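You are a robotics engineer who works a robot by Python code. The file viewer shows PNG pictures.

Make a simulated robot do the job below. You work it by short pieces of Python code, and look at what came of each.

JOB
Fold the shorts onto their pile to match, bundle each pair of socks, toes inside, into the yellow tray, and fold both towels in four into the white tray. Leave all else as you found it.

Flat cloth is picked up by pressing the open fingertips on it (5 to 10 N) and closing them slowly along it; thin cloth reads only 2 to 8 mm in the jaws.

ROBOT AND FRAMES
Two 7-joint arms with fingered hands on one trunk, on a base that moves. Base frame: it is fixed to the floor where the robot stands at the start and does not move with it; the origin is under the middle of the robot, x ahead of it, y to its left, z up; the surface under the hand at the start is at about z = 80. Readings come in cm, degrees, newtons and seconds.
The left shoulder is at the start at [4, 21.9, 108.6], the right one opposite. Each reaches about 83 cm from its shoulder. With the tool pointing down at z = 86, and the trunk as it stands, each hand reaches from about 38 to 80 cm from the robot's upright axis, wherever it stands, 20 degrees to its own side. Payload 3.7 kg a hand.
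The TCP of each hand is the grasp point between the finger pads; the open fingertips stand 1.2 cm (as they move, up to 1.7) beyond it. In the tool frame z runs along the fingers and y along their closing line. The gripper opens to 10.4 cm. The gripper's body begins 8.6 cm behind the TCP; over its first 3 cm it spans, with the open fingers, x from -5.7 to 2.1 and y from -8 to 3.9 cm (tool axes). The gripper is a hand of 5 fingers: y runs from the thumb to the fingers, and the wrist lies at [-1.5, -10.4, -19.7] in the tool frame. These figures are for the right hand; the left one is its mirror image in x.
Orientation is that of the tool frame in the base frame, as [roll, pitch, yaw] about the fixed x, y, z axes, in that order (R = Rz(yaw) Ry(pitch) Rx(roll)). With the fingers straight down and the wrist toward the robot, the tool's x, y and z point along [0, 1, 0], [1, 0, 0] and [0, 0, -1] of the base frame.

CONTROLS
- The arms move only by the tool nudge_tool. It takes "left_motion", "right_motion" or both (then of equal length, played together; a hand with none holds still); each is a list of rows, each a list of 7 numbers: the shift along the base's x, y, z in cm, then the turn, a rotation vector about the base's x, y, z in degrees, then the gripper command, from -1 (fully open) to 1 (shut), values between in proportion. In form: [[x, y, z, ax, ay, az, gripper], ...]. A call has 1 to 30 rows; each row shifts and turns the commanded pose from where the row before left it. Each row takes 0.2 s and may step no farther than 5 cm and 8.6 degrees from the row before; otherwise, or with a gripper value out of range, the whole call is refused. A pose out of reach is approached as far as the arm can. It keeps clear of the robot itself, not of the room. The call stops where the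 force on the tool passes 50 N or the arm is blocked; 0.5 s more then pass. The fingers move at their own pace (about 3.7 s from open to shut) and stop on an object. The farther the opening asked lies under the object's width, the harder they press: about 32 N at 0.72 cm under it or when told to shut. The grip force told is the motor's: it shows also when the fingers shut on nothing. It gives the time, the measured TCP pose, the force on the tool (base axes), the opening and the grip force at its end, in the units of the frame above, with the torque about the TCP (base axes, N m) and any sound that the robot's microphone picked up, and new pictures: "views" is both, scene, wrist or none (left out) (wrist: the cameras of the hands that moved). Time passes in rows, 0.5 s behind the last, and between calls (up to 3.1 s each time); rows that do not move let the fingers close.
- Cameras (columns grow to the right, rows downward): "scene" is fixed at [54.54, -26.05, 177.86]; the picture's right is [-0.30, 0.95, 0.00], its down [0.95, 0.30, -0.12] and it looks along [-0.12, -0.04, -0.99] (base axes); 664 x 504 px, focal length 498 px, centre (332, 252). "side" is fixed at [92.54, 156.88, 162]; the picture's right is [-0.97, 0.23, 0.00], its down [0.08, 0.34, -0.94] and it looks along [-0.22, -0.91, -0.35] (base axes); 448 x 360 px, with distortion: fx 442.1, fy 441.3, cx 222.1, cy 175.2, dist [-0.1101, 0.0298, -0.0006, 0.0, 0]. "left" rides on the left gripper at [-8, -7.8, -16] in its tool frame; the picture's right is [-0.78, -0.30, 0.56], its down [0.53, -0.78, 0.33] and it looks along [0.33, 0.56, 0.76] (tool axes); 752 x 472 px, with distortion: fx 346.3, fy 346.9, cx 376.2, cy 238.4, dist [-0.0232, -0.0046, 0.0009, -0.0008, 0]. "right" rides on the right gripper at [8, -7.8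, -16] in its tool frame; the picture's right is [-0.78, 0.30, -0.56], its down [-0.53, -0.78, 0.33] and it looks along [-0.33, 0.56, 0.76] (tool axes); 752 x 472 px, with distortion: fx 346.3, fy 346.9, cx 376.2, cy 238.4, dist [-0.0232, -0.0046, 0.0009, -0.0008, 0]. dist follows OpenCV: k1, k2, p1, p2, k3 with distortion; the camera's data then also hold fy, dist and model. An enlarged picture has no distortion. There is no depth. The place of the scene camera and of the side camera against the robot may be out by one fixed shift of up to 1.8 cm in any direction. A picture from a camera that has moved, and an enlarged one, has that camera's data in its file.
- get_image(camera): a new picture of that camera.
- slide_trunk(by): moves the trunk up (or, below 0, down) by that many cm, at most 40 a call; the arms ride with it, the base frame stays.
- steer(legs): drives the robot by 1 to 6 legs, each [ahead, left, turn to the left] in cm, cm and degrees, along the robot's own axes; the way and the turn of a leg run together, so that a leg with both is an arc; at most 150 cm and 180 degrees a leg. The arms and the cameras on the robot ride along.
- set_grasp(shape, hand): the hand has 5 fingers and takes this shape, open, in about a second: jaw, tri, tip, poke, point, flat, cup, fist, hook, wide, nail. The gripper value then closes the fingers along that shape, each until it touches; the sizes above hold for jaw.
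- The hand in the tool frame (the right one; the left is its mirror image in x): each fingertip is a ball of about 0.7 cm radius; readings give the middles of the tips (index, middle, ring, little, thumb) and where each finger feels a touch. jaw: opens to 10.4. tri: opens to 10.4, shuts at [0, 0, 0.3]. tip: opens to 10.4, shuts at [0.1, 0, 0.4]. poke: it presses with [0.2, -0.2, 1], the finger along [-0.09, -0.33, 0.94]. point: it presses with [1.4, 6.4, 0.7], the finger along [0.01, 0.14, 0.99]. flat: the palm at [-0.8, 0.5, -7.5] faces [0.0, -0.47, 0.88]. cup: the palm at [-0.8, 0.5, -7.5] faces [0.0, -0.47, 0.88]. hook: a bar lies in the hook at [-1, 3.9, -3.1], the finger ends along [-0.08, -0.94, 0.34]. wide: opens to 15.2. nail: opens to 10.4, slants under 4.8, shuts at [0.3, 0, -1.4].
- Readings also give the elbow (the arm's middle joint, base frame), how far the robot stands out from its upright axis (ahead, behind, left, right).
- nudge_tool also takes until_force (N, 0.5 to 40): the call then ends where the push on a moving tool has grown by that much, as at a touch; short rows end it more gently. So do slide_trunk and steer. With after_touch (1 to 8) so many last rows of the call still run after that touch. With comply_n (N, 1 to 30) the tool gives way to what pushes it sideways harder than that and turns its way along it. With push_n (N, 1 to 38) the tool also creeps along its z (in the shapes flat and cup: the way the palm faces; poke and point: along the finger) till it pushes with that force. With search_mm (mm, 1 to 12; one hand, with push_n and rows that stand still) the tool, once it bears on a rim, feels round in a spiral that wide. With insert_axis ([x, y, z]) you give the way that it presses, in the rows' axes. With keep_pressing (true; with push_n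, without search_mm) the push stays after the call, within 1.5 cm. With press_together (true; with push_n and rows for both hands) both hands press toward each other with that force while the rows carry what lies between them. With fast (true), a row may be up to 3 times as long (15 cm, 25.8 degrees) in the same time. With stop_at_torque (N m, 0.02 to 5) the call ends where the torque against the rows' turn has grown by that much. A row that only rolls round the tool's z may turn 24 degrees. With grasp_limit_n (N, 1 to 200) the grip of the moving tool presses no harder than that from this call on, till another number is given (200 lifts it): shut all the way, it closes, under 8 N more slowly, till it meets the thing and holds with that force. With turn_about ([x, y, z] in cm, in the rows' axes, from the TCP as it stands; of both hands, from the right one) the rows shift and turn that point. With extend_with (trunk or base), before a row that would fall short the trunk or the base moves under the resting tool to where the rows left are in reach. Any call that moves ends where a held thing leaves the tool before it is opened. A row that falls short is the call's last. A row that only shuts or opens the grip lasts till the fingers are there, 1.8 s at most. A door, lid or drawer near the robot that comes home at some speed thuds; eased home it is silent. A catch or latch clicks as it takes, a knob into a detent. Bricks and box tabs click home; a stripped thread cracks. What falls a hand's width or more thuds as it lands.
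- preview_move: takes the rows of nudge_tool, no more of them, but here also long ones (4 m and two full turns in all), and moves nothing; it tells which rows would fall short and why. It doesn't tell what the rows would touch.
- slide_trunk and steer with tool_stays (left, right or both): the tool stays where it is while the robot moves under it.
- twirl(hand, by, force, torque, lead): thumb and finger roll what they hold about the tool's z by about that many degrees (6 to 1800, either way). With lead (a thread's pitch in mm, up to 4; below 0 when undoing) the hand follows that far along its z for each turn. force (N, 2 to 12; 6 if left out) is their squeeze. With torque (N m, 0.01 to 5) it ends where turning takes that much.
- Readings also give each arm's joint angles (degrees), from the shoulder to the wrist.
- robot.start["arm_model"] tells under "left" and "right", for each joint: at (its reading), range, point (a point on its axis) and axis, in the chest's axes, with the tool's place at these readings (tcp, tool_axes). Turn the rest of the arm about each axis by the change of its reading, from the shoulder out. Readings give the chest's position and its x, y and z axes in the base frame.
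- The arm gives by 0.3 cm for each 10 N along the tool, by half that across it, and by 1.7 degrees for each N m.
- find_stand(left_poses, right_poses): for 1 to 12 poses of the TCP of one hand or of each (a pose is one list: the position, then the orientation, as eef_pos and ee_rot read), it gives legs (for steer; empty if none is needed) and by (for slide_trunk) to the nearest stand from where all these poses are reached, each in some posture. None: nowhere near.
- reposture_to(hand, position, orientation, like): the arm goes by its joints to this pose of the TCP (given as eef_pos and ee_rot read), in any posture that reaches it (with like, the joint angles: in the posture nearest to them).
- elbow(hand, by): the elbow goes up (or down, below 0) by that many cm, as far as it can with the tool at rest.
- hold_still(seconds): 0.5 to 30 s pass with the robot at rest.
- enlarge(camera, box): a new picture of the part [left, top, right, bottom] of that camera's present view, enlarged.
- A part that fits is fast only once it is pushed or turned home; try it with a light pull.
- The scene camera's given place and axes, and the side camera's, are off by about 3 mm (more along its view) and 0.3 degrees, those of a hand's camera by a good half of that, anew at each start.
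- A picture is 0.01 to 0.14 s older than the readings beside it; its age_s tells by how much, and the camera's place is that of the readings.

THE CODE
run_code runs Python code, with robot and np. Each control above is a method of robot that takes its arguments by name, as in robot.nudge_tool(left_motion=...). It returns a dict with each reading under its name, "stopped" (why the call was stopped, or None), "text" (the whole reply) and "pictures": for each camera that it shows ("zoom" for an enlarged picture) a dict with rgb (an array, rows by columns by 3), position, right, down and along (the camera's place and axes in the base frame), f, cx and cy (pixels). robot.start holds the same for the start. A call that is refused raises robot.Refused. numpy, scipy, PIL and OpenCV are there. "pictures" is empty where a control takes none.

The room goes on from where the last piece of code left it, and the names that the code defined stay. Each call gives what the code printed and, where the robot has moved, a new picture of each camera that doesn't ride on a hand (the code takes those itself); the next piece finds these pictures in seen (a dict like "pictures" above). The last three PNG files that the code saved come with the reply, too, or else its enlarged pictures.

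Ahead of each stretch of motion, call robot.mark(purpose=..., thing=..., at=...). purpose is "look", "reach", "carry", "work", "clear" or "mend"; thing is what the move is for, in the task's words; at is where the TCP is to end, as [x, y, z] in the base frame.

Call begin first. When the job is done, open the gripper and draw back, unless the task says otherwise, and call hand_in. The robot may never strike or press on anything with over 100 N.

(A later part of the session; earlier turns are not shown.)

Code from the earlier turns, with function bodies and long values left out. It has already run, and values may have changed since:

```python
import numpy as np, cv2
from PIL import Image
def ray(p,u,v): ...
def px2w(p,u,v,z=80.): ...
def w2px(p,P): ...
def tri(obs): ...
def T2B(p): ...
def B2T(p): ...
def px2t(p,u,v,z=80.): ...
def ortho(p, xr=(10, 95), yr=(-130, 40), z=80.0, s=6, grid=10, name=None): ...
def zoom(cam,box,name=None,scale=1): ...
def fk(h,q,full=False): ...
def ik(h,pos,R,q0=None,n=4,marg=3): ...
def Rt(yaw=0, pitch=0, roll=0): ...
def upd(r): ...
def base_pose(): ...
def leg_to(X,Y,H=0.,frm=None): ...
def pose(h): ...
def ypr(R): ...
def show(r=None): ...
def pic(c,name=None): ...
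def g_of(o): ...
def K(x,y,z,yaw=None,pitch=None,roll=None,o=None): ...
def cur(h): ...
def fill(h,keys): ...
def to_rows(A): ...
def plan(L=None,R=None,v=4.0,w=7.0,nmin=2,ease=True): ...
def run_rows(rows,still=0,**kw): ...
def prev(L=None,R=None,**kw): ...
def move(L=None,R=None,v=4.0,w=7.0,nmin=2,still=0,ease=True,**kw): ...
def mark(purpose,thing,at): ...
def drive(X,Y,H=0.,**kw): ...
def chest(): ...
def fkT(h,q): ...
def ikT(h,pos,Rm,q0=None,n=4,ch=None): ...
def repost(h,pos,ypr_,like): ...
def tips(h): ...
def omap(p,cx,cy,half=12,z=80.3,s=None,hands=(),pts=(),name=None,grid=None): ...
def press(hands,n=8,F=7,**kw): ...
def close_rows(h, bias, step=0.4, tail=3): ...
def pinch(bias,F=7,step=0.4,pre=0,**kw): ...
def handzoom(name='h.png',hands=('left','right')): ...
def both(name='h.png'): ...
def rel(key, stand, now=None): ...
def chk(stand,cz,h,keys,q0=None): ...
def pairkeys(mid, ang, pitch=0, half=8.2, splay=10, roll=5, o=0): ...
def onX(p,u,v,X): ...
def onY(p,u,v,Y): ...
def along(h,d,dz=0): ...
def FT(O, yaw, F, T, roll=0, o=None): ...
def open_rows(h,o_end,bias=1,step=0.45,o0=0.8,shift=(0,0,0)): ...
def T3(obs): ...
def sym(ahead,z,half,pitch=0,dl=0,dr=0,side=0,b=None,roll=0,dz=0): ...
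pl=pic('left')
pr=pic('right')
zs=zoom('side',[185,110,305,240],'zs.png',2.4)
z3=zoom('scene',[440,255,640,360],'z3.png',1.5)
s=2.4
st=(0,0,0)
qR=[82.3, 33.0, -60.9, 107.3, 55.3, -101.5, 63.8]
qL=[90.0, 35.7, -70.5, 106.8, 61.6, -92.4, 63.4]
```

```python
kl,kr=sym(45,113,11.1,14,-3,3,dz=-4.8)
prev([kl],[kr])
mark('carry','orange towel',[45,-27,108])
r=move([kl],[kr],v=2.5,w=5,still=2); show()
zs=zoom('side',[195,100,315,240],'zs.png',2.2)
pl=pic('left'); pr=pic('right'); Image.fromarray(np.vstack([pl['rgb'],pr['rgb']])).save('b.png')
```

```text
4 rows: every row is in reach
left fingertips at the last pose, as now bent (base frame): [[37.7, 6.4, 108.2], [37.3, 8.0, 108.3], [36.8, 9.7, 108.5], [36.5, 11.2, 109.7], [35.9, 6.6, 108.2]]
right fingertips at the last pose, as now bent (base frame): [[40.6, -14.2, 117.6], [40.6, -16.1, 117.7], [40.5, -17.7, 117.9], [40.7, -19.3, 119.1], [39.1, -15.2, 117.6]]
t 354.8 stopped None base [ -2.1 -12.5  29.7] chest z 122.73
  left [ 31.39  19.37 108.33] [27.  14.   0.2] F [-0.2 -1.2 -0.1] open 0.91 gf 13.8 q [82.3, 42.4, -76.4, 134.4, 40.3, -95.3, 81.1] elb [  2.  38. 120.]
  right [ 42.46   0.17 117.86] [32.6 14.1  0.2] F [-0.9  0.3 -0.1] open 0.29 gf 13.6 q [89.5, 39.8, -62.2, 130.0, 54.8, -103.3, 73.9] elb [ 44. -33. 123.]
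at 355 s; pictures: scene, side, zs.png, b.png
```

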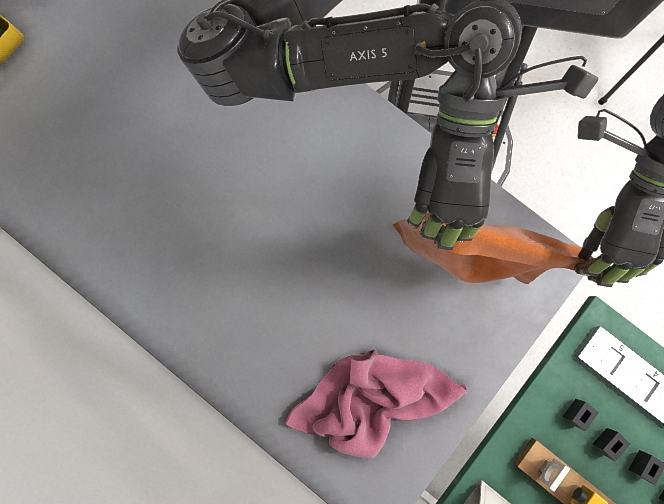

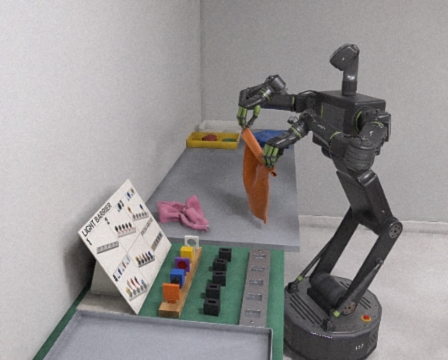

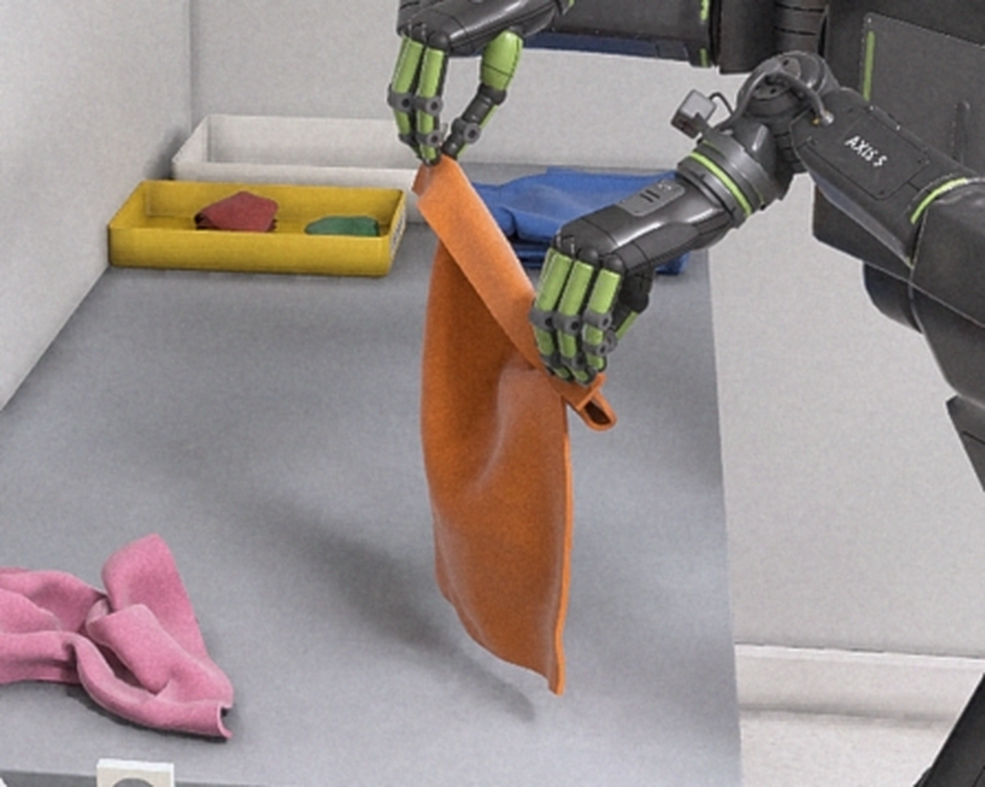

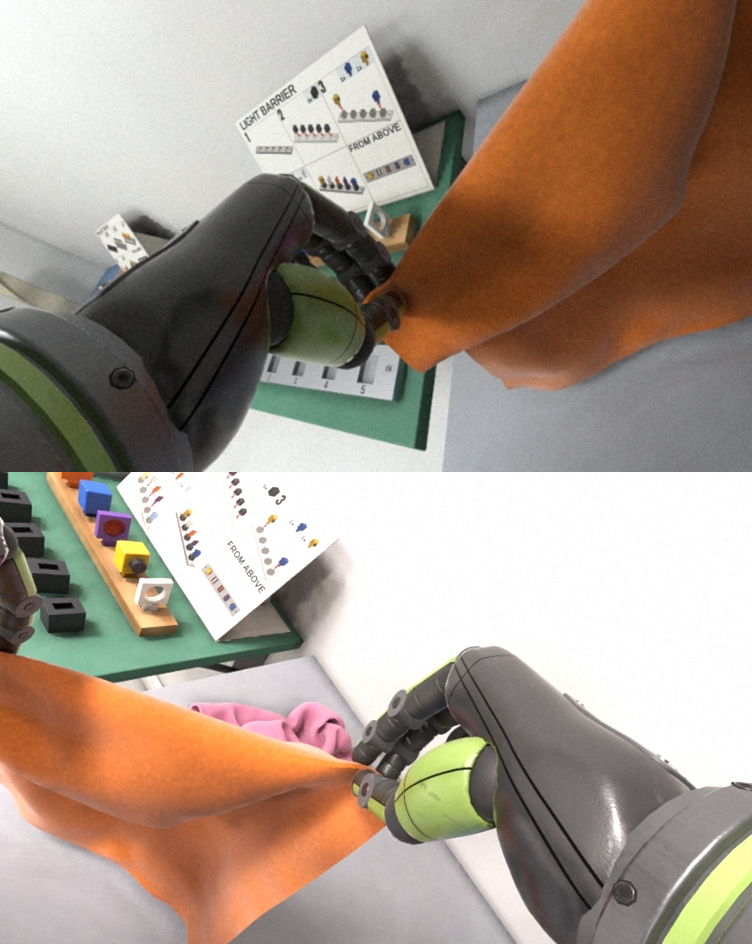

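```python
mark('carry','orange towel',[35,-27,108])
r=drive(-10,-38,0); show()
b=base_pose()
def pr_(ah,zl,zr,half=11.1,pitch=10,dx=0):
    return K(b[0]+ah-dx,b[1]+half,zl,-3,pitch,0,0),K(b[0]+ah+dx,b[1]-half,zr,3,pitch,0,0)
ks=[pr_(46,105.5,115,pitch=14),pr_(53,99.5,109,pitch=12),pr_(63,89,98.5,pitch=10)]
L=[k[0] for k in ks]; R=[k[1] for k in ks]
prev(L,R,v=2.5)
zs=zoom('side',[195,100,315,220],'zs.png',2.2)
```

```text
t 358.1 stopped None base [-10.3 -38.1  -0.1] chest z 122.75
  left [ 34.89 -27.35 108.33] [-3.2 14.1  0.3] F [-0.7 -0.9 -0.3] open 0.93 gf 14.1 q [82.2, 42.3, -76.4, 134.3, 40.2, -95.2, 81.1] elb [ 19.   4. 120.]
  right [ 34.84 -49.53 117.89] [ 2.7 14.2  0.2] F [-0.4  0.8 -0.1] open 0.29 gf 14.0 q [89.5, 39.8, -62.2, 129.9, 54.8, -103.2, 73.8] elb [ 19. -79. 124.]
12 rows: every row is in reach
left fingertips at the last pose, as now bent (base frame): [[40.6, -45.2, 88.9], [41.0, -43.5, 88.9], [41.3, -41.8, 89.1], [41.9, -40.4, 90.3], [39.1, -44.2, 89.0]]
right fingertips at the last pose, as now bent (base frame): [[32.7, -64.5, 98.2], [31.9, -66.2, 98.2], [30.9, -67.5, 98.5], [30.4, -69.0, 99.8], [31.0, -64.7, 98.3]]
at 358 s; pictures: scene, side, zs.png
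```

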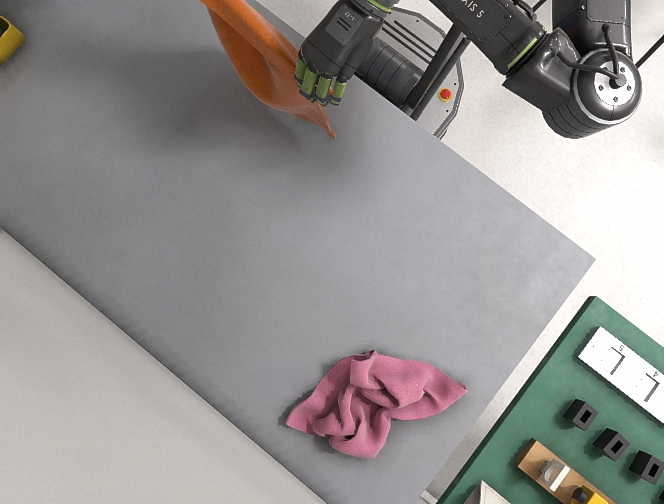

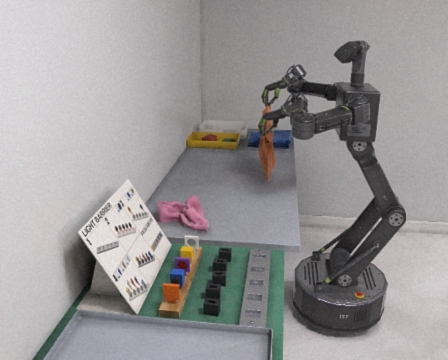

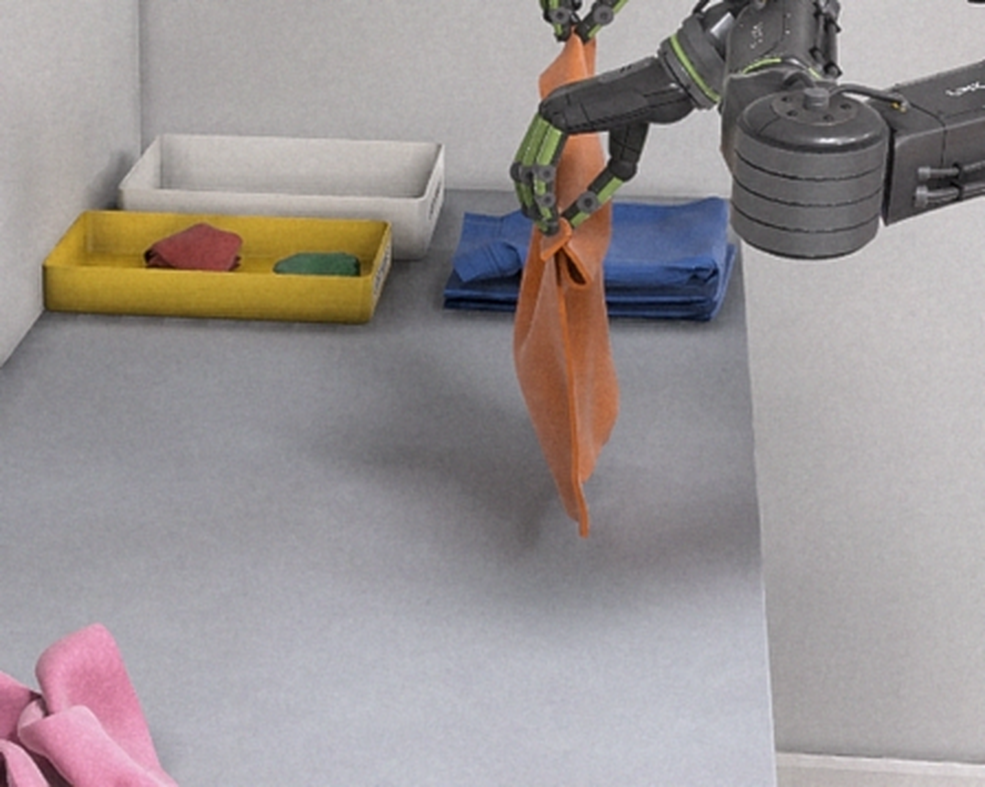

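```python
mark('work','orange towel',L[-1][:3])
r=move(L,R,v=2.5); show()
zs=zoom('side',[205,120,305,210],'zs.png',2.2)
pl=pic('left'); pr=pic('right'); Image.fromarray(np.vstack([pl['rgb'],pr['rgb']])).save('b.png')
```

```text
t 361.3 stopped None base [-10.3 -38.1  -0.1] chest z 122.66
  left [ 52.73 -26.95  88.98] [-3.  10.2  0.1] F [-1.  -0.4  0.5] open 0.91 gf 14.0 q [68.0, 29.4, -86.4, 83.3, 27.4, -56.3, 69.3] elb [ 21.  -2. 112.]
  right [ 52.67 -49.12  98.5 ] [ 3.1 10.1  0.2] F [-0.5  0.4  0.2] open 0.29 gf 14.6 q [71.7, 31.0, -75.3, 90.0, 34.9, -67.5, 59.6] elb [ 21. -75. 114.]
at 362 s; pictures: scene, side, zs.png, b.png
```

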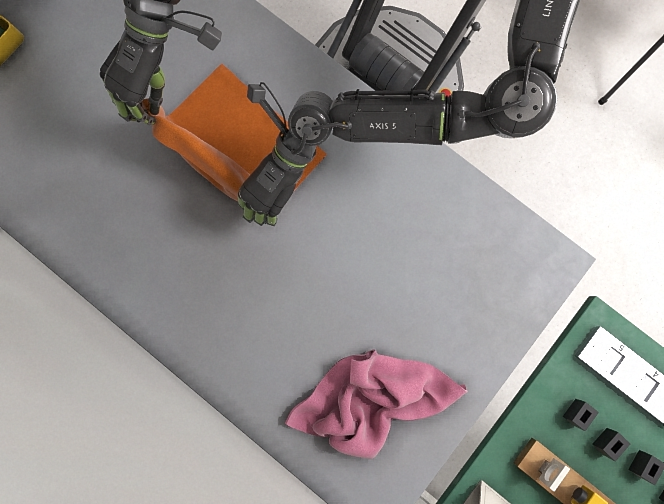

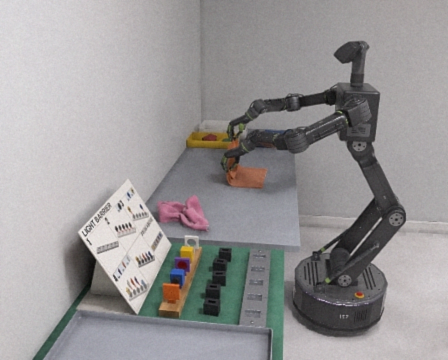

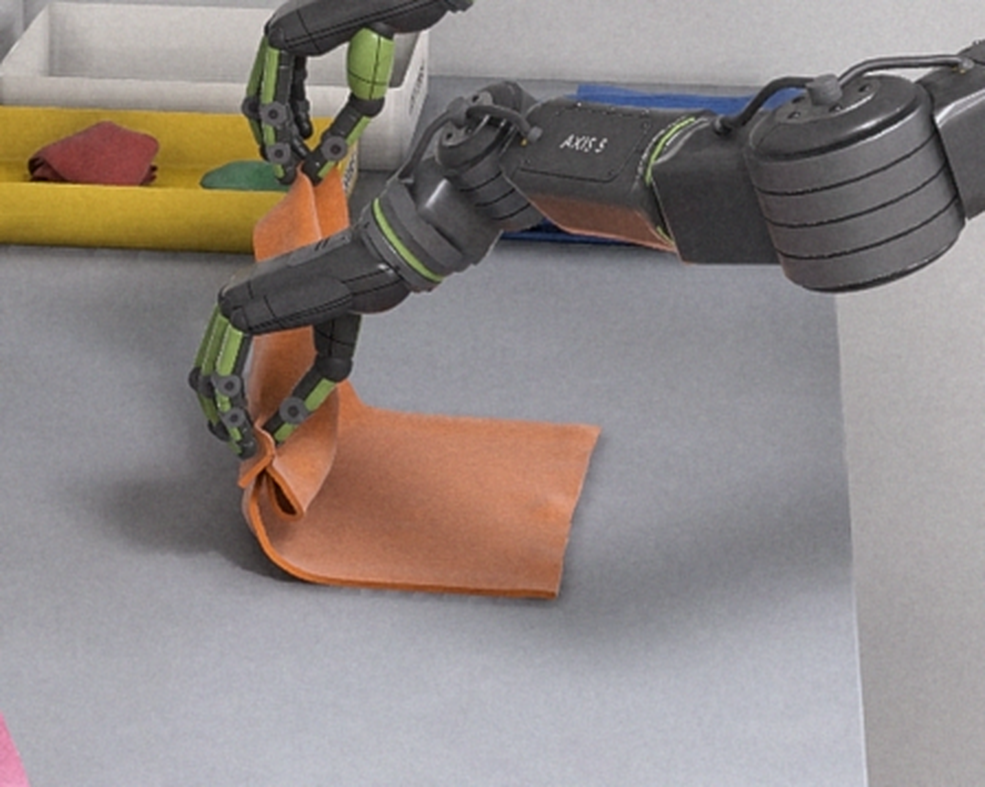

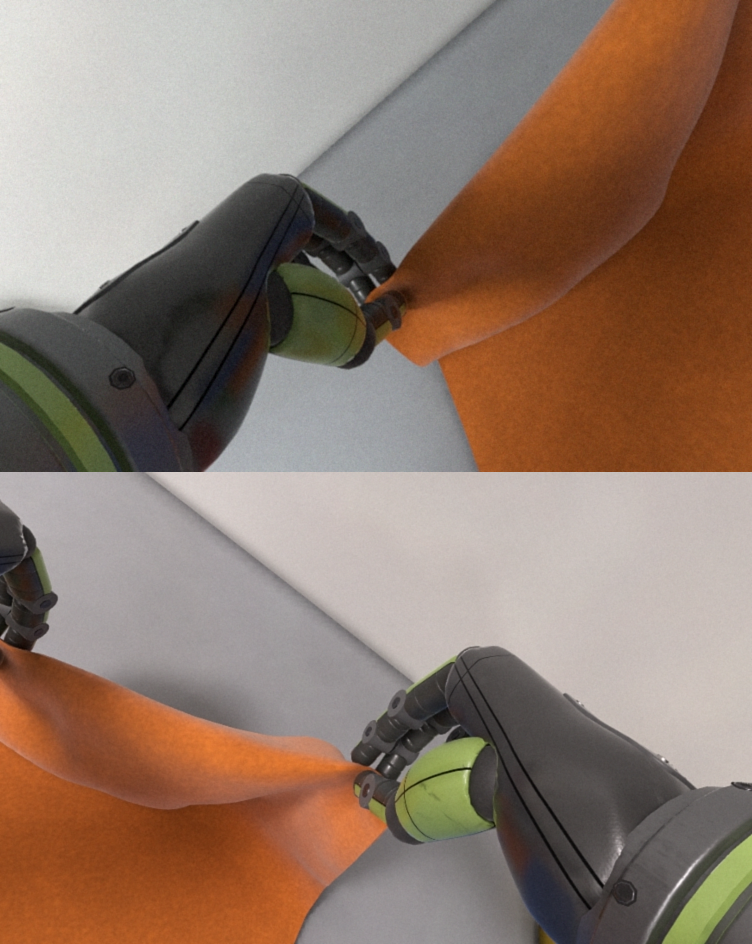

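```python
zo=zoom('scene',[130,40,350,230])
omap(zo,48,-38,half=20,z=80.4,grid=2,name='o1.png')
mark('work','orange towel',cur('left')[:3])
r=drive(2,-38,0,tool_stays='both'); show()
```

```text
t 365.1 stopped None base [  2.1 -38.1  -0.3] chest z 122.74
  left [ 52.68 -27.06  88.99] [-2.8 10.  -0.2] F [-0.4 -0.3  0. ] open 0.91 gf 13.2 q [61.6, 39.4, -87.3, 112.3, 17.1, -72.0, 81.3] elb [ 29.   3. 111.]
  right [ 52.65 -49.25  98.58] [ 3.   9.8 -0. ] F [-0.5  0.5 -0.2] open 0.29 gf 13.8 q [67.6, 40.9, -76.8, 119.4, 29.6, -81.9, 73.1] elb [ 30. -79. 114.]
at 365 s; pictures: scene, side, o1.png
```

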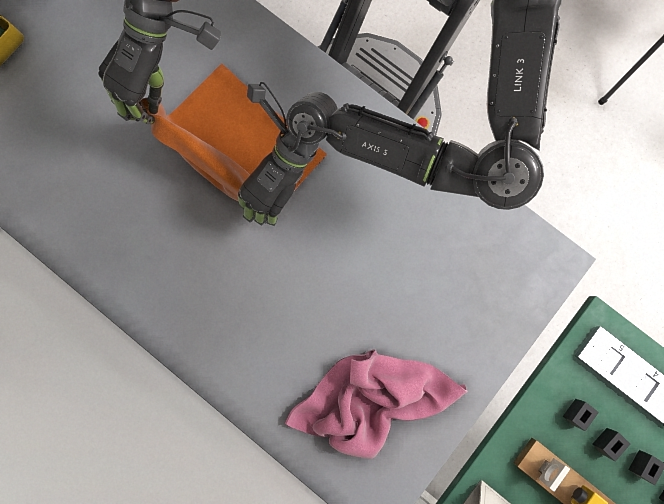

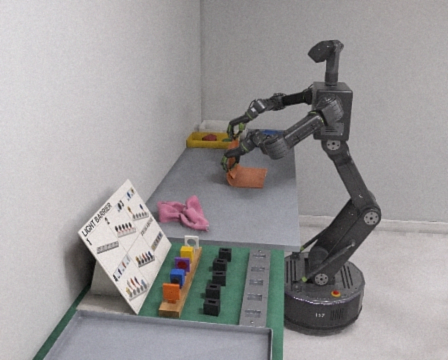

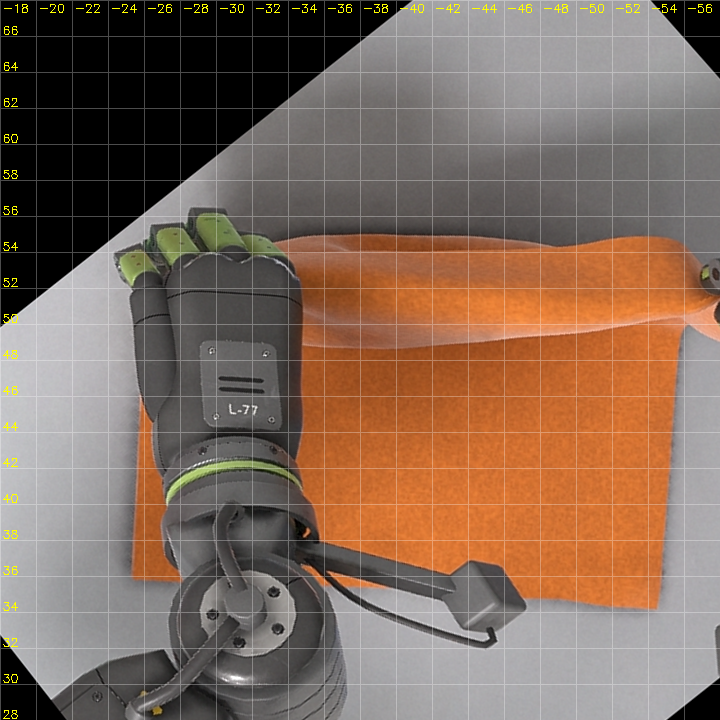

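```python
mark('work','orange towel',[58.7,-28,82.8])
r=upd(robot.slide_trunk(by=-4.5))
r=drive(8,-38.6,0); show()
L=[K(58.8,-28,83.6,-3,24,0,0),K(58.6,-28,82.9,-3,22,0,0)]
R=[K(59.3,-50.1,93.0,3,12,0,0),K(60,-50.2,92.3,3,12,0,0)]
r=move(L,R,v=1.5,w=5); show()
zs=zoom('side',[205,135,275,200],'zs.png',2.2)
```

```text
t 368.1 stopped None base [  8.3 -38.4   0.1] chest z 118.42
  left [ 58.61 -27.39  84.51] [-2.6 10.  -0.2] F [-1.  -0.6  0.1] open 0.91 gf 14.1 q [61.4, 39.4, -87.3, 112.2, 16.9, -71.9, 81.3] elb [ 35.   2. 106.]
  right [ 58.66 -49.51  94.07] [3.3 9.7 0. ] F [-0.7  0.4  0.3] open 0.29 gf 14.1 q [67.3, 40.8, -76.7, 119.3, 29.4, -81.8, 73.0] elb [ 36. -80. 109.]
t 369.7 stopped None base [  8.3 -38.4   0.1] chest z 118.42
  left [ 58.61 -28.03  82.93] [-3.1 21.9 -0. ] F [-0.5  0.   0.3] open 0.91 gf 13.8 q [53.9, 38.9, -89.4, 112.6, -5.0, -71.1, 89.3] elb [ 33.   2. 103.]
  right [ 60.   -50.25  92.26] [ 2.9 11.9 -0.1] F [-0.5  0.4  0.2] open 0.29 gf 13.6 q [64.7, 41.4, -77.7, 116.8, 24.5, -77.8, 73.4] elb [ 35. -80. 108.]
at 370 s; pictures: scene, side, zs.png
```

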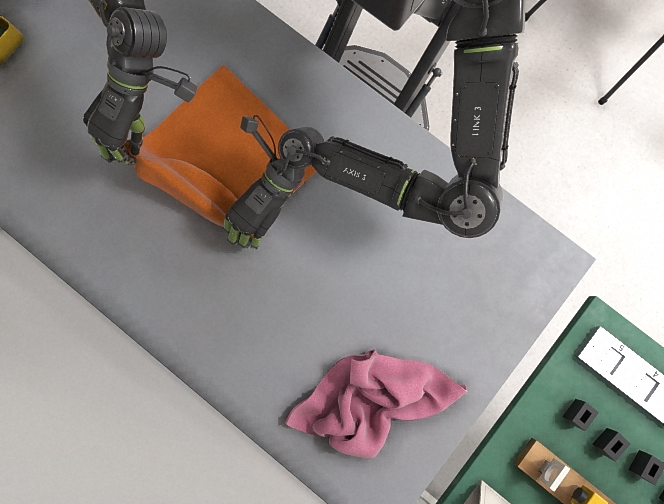

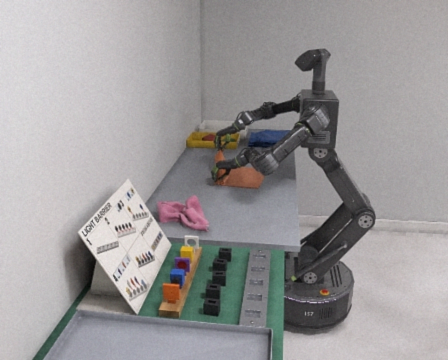

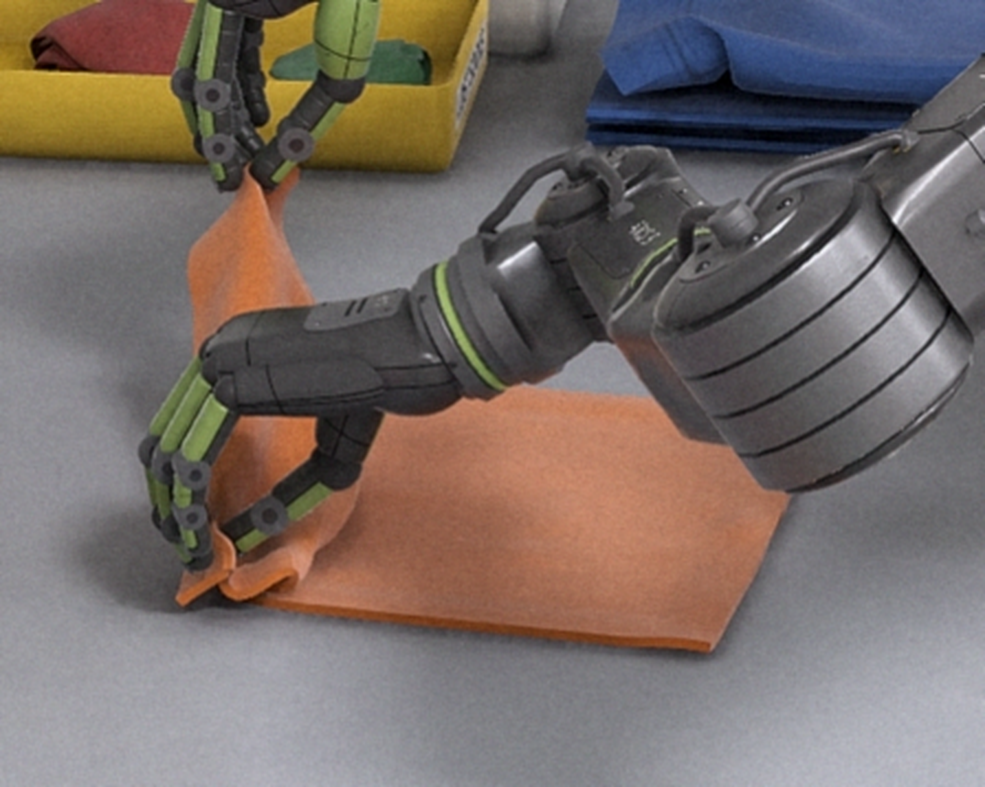

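```python
print(tips('left').round(2))
O=(59.8,-28.05)
k2=FT(O,-3,(0,81.45),(1.7,82.05),o=0); print(k2)
mark('work','orange towel',k2[:3])
r=move([K(58.7,-28,82.35,-3,6,0,0),k2],None,v=1,w=7); show(); print(tips('left').round(2))
rows=[[0,0,0,0,0,0,1.0]]*3+open_rows('left',3.0,bias=-1,step=0.4,o0=1.0)+[[0,0,0,0,0,0,g_of(3.0)]]*2
r=run_rows({'left':rows},push_n=4.5); show(); print(tips('left').round(2))
zs=zoom('side',[205,150,255,195],'zs.png',2.0)
zl=zoom('left',[300,170,620,450],'zl.png',1.2)
```

```text
[[ 60.08 -28.7   83.13]
 [ 59.8  -26.9   83.1 ]
 [ 59.4  -25.21  83.21]
 [ 59.2  -23.7   84.41]
 [ 58.24 -28.3   82.76]]
[np.float64(59.05087409525785), np.float64(-28.010739974929063), np.float64(82.03289710007486), -3, np.float64(-19.44003482817602), 0, 0]
t 371.6 stopped None base [  8.3 -38.4   0.1] chest z 118.4
  left [ 59.07 -28.    82.17] [ -2.8 -19.3  -0. ] F [ 0.1 -1.3  2.5] open 0.9 gf 13.9 q [68.5, 29.5, -84.7, 88.0, 56.2, -74.2, 58.6] elb [ 39.  -3. 108.]
  right [ 59.94 -50.24  92.25] [ 2.9 12.   0. ] F [-0.7  1.5 -0.9] open 0.29 gf 13.7 q [64.7, 41.4, -77.7, 117.0, 24.4, -77.9, 73.6] elb [ 35. -80. 108.]
[[ 60.12 -28.69  81.4 ]
 [ 59.96 -26.88  81.57]
 [ 59.87 -25.18  81.96]
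 [ 60.52 -23.71  83.05]
 [ 58.7  -28.24  82.2 ]]
t 374.1 stopped None base [  8.3 -38.4   0.1] chest z 118.39
  left [ 60.11 -28.11  82.22] [ -2.8 -19.    0.1] F [ 0.4 -0.8  3.1] open 3.02 gf 10.4 q [68.7, 28.3, -84.4, 85.2, 56.5, -73.6, 57.0] elb [ 39.  -3. 108.]
  right [ 59.94 -50.27  92.26] [ 2.9 12.   0. ] F [-0.9  0.6 -0.4] open 0.29 gf 13.9 q [64.7, 41.4, -77.7, 116.9, 24.4, -77.8, 73.5] elb [ 35. -80. 108.]
[[ 61.99 -28.8   81.24]
 [ 61.99 -27.13  81.27]
 [ 62.09 -25.36  81.61]
 [ 62.78 -24.05  82.64]
 [ 58.61 -28.13  82.71]]
at 375 s; pictures: scene, side, zs.png, zl.png
```

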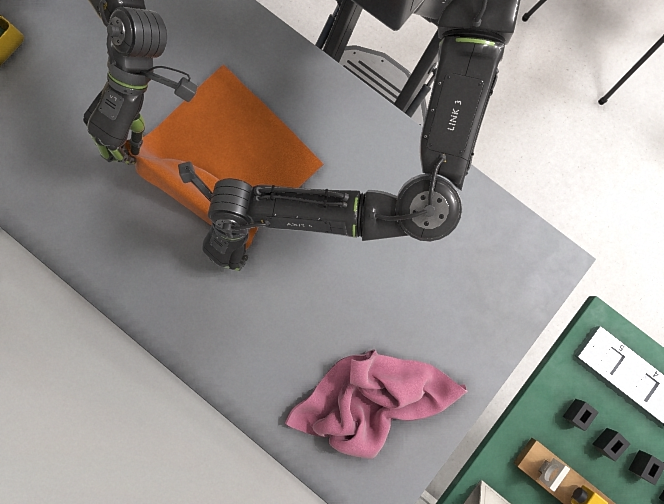

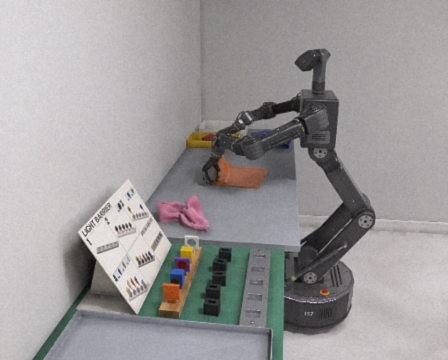

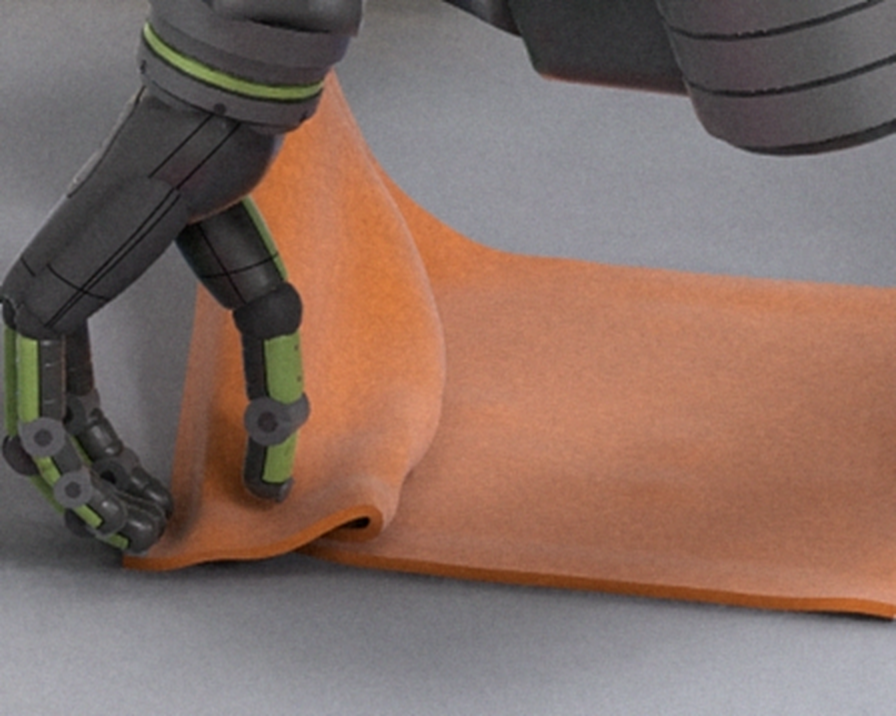

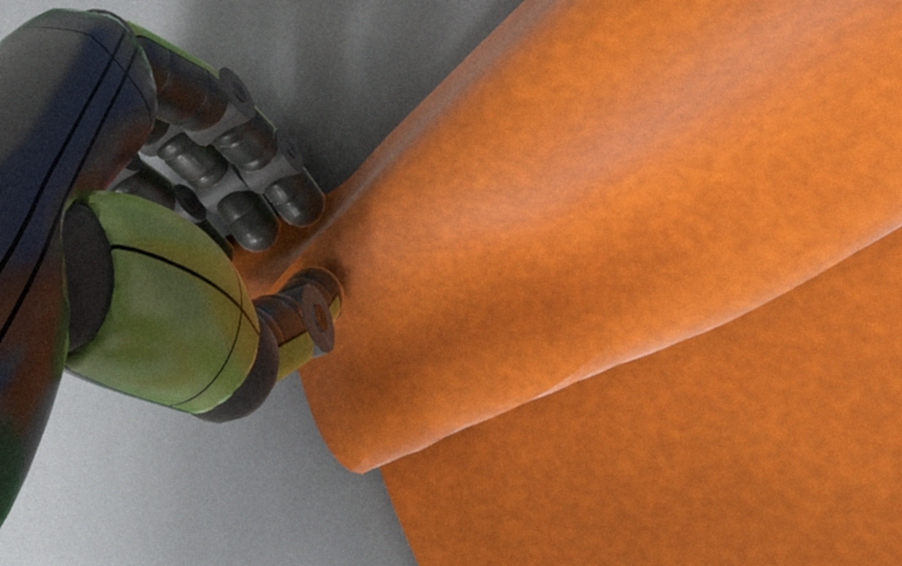

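```python
for nm,uv,z in [('B',(123,560),80.5),('fold1',(380,520),81.3),('fold2',(295,550),80.5)]:
    print(nm,px2t(zs,uv[0]/2,uv[1]/2,z).round(1), onY(zs,uv[0]/2,uv[1]/2,-26).round(1))
zo=zoom('scene',[110,50,350,280])
omap(zo,52,-39,half=20,z=80.4,grid=2,name='o1.png')
zs2=zoom('side',[205,130,285,195],'zs.png',2.2)
```

```text
B [ 63.2 -24.5  80.5] [ 63.4 -26.   79.9]
fold1 [ 55.3 -27.   81.3] [ 55.1 -26.   81.7]
fold2 [ 57.9 -26.1  80.5] [ 57.9 -26.   80.5]
at 375 s; pictures: o1.png, zs.png
```

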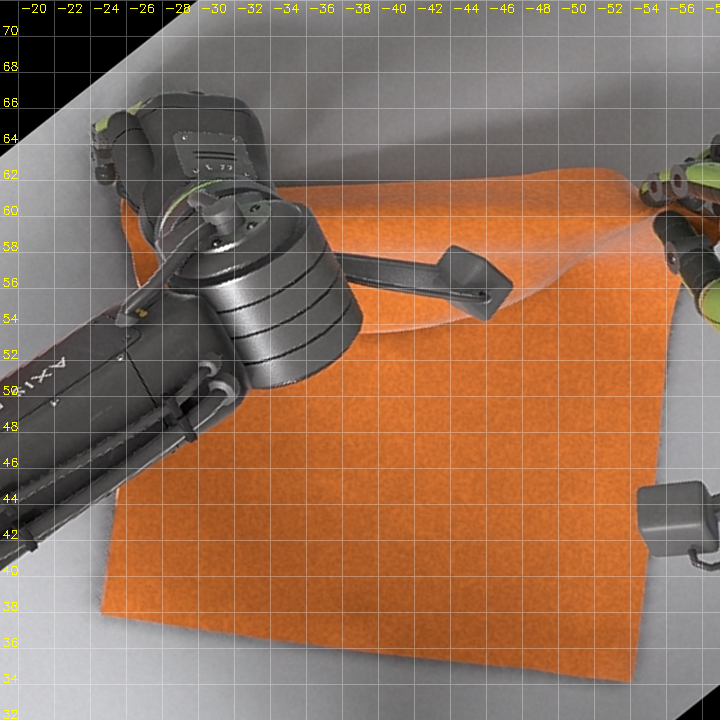

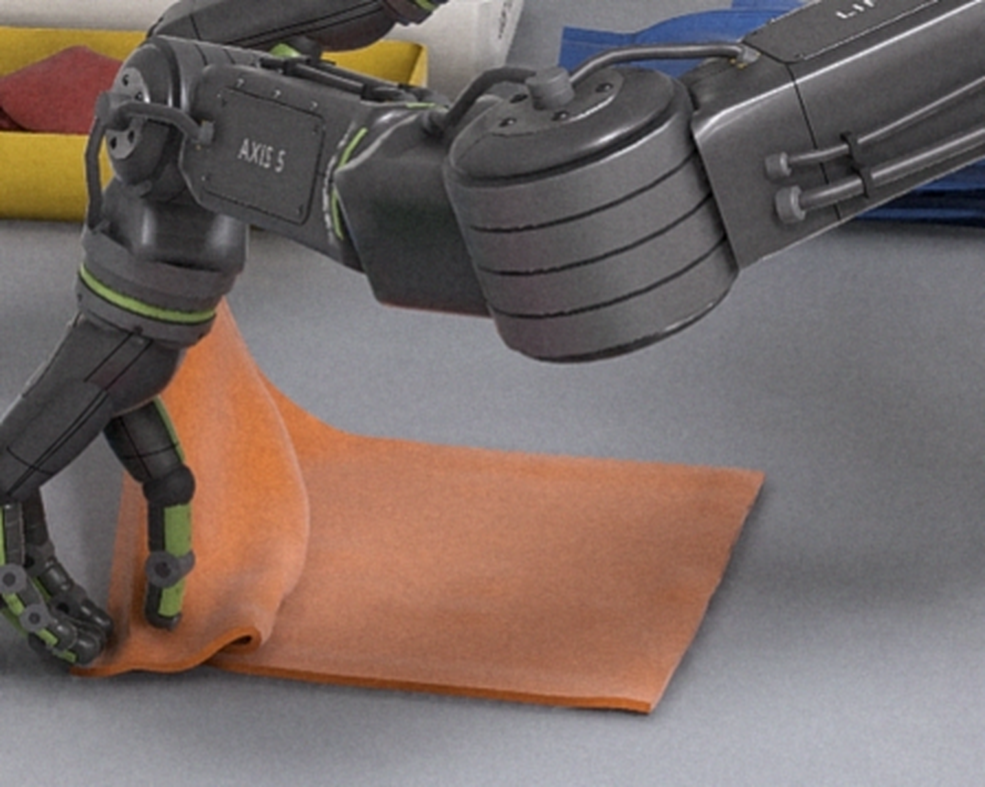

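```python
c=cur('left')
L=[K(c[0]+4.5,c[1]-0.4,c[2]-0.03,-3,-19,0,3.0),K(c[0]+8.5,c[1]-0.8,c[2]-0.06,-3,-19,0,3.0),K(c[0]+9,c[1]-0.85,c[2]-0.06,-3,-19,0,3.0)]
R=[K(64.3,-51.8,87.6,2,17,0,0),K(68.2,-52.8,83.8,0,22,0,0),K(68.2,-52.9,82.6,0,20,0,0)]
prev(L,R,v=1.2)
mark('work','orange towel',R[-1][:3])
r=move(L,R,v=1.2,w=5); show()
zo=zoom('scene',[90,50,350,310])
omap(zo,54,-39,half=22,z=80.4,grid=2,name='o1.png')
zs2=zoom('side',[195,135,275,200],'zs.png',2.2)
```

```text
13 rows: every row is in reach
left fingertips at the last pose, as now bent (base frame): [[55.2, -53.0, 81.1], [55.9, -51.4, 81.1], [56.6, -49.8, 81.4], [57.7, -48.8, 82.5], [52.9, -51.2, 82.2]]
right fingertips at the last pose, as now bent (base frame): [[46.0, -73.6, 82.5], [45.1, -75.2, 82.5], [44.0, -76.5, 82.7], [43.2, -77.9, 83.9], [44.3, -73.7, 82.4]]
t 378.6 stopped None base [  8.3 -38.4   0.1] chest z 118.46
  left [ 69.06 -28.93  82.3 ] [ -3.2 -19.1   0.1] F [-2.4  0.1  6.1] open 3.17 gf 0.1 q [71.3, 14.3, -80.9, 53.6, 61.7, -68.3, 38.4] elb [ 42. -11. 109.]
  right [ 68.28 -52.85  82.68] [ 0.2 20.1 -0.1] F [-0.8  0.4  0.1] open 0.29 gf 14.4 q [55.3, 36.3, -80.2, 93.2, 4.7, -57.1, 79.4] elb [ 34. -77. 104.]
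at 379 s; pictures: scene, side, o1.png, zs.png
```

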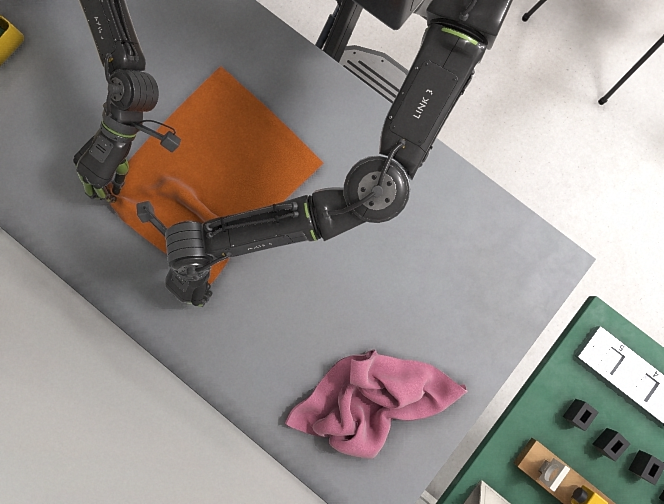

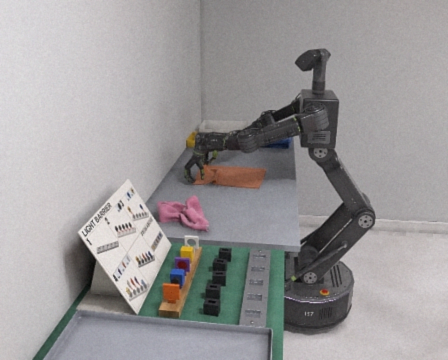

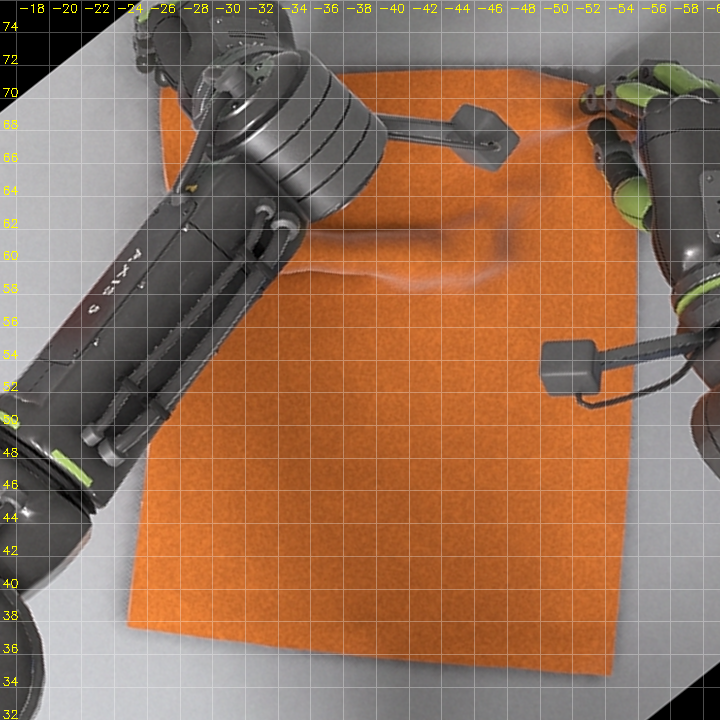

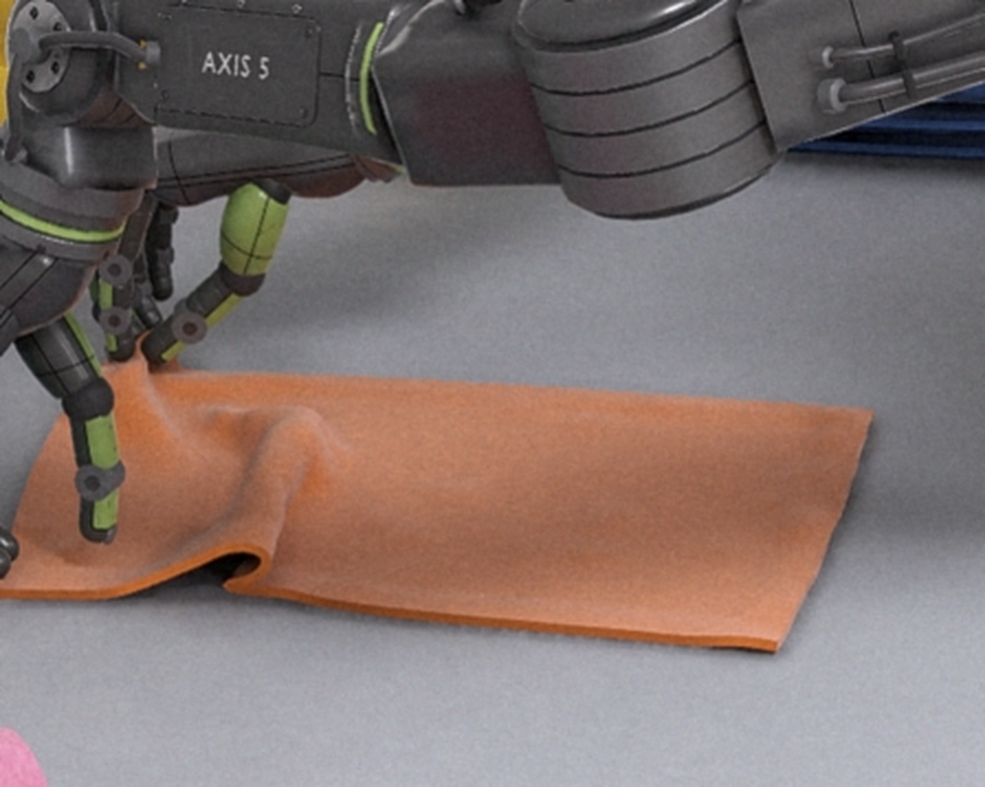

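```python
c=cur('left')
L=[K(c[0]+2.4,c[1]-0.3,c[2]-0.0,-3,-19,0,3.0),K(c[0]+4.8,c[1]-0.65,c[2]+0.03,-3,-19,0,3.0)]
R=[K(68.4,-53.1,82.0,-2,12,0,0),K(68.6,-53.4,81.55,-3,3,0,0)]
prev(L,R,v=1.2)
mark('work','orange towel',L[-1][:3])
r=move(L,R,v=1.0,w=5); show()
rows=[[0,0,0,0,0,0,1.0]]*2+open_rows('right',4.2,bias=-1,step=0.45,o0=0.6)+[[0,0,0,0,0,0,g_of(4.2)]]
r=run_rows({'right':rows},push_n=2.5); show()
zo=zoom('scene',[80,50,350,330])
omap(zo,55,-40,half=22,z=80.4,grid=2,name='o1.png')
zs2=zoom('side',[180,130,275,205],'zs.png',2.2)
zr=zoom('right',[160,170,480,450],'zr.png',1.2)
```

```text
6 rows: every row is in reach
left fingertips at the last pose, as now bent (base frame): [[59.9, -55.5, 80.9], [60.5, -53.9, 80.9], [61.4, -52.4, 81.2], [62.4, -51.3, 82.3], [56.2, -53.2, 82.5]]
right fingertips at the last pose, as now bent (base frame): [[46.0, -74.3, 81.1], [45.1, -75.8, 81.2], [43.9, -77.1, 81.5], [43.4, -78.6, 82.7], [44.3, -74.3, 81.4]]
t 380.4 stopped None base [  8.3 -38.4   0.1] chest z 118.34
  left [ 74.03 -29.66  82.3 ] [ -2.9 -19.1  -0. ] F [-2.7 -0.3  7.4] open 2.91 gf 0.2 q [75.8, -6.9, -77.8, 8.3, 69.8, -60.5, 14.0] elb [ 42. -22. 111.]
  right [ 68.62 -53.4   81.66] [-3.1  2.8  0.2] F [-0.4  0.   2.3] open 0.3 gf 13.7 q [62.8, 32.0, -80.6, 82.8, 31.7, -60.9, 65.9] elb [ 37. -75. 106.]
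t 383.1 stopped None base [  8.3 -38.4   0.1] chest z 118.34
  left [ 74.09 -29.71  82.29] [ -2.9 -19.   -0. ] F [-1.4 -0.9  6.5] open 3.04 gf 0.2 q [75.8, -7.0, -77.8, 8.3, 69.8, -60.4, 14.0] elb [ 42. -22. 111.]
  right [ 70.35 -53.4   81.49] [-3.   2.7  0.2] F [-1.4  0.4  1.2] open 3.97 gf 9.9 q [63.4, 29.8, -80.2, 77.6, 33.1, -58.8, 63.2] elb [ 38. -74. 106.]
at 384 s; pictures: scene, side, o1.png, zs.png, zr.png
```

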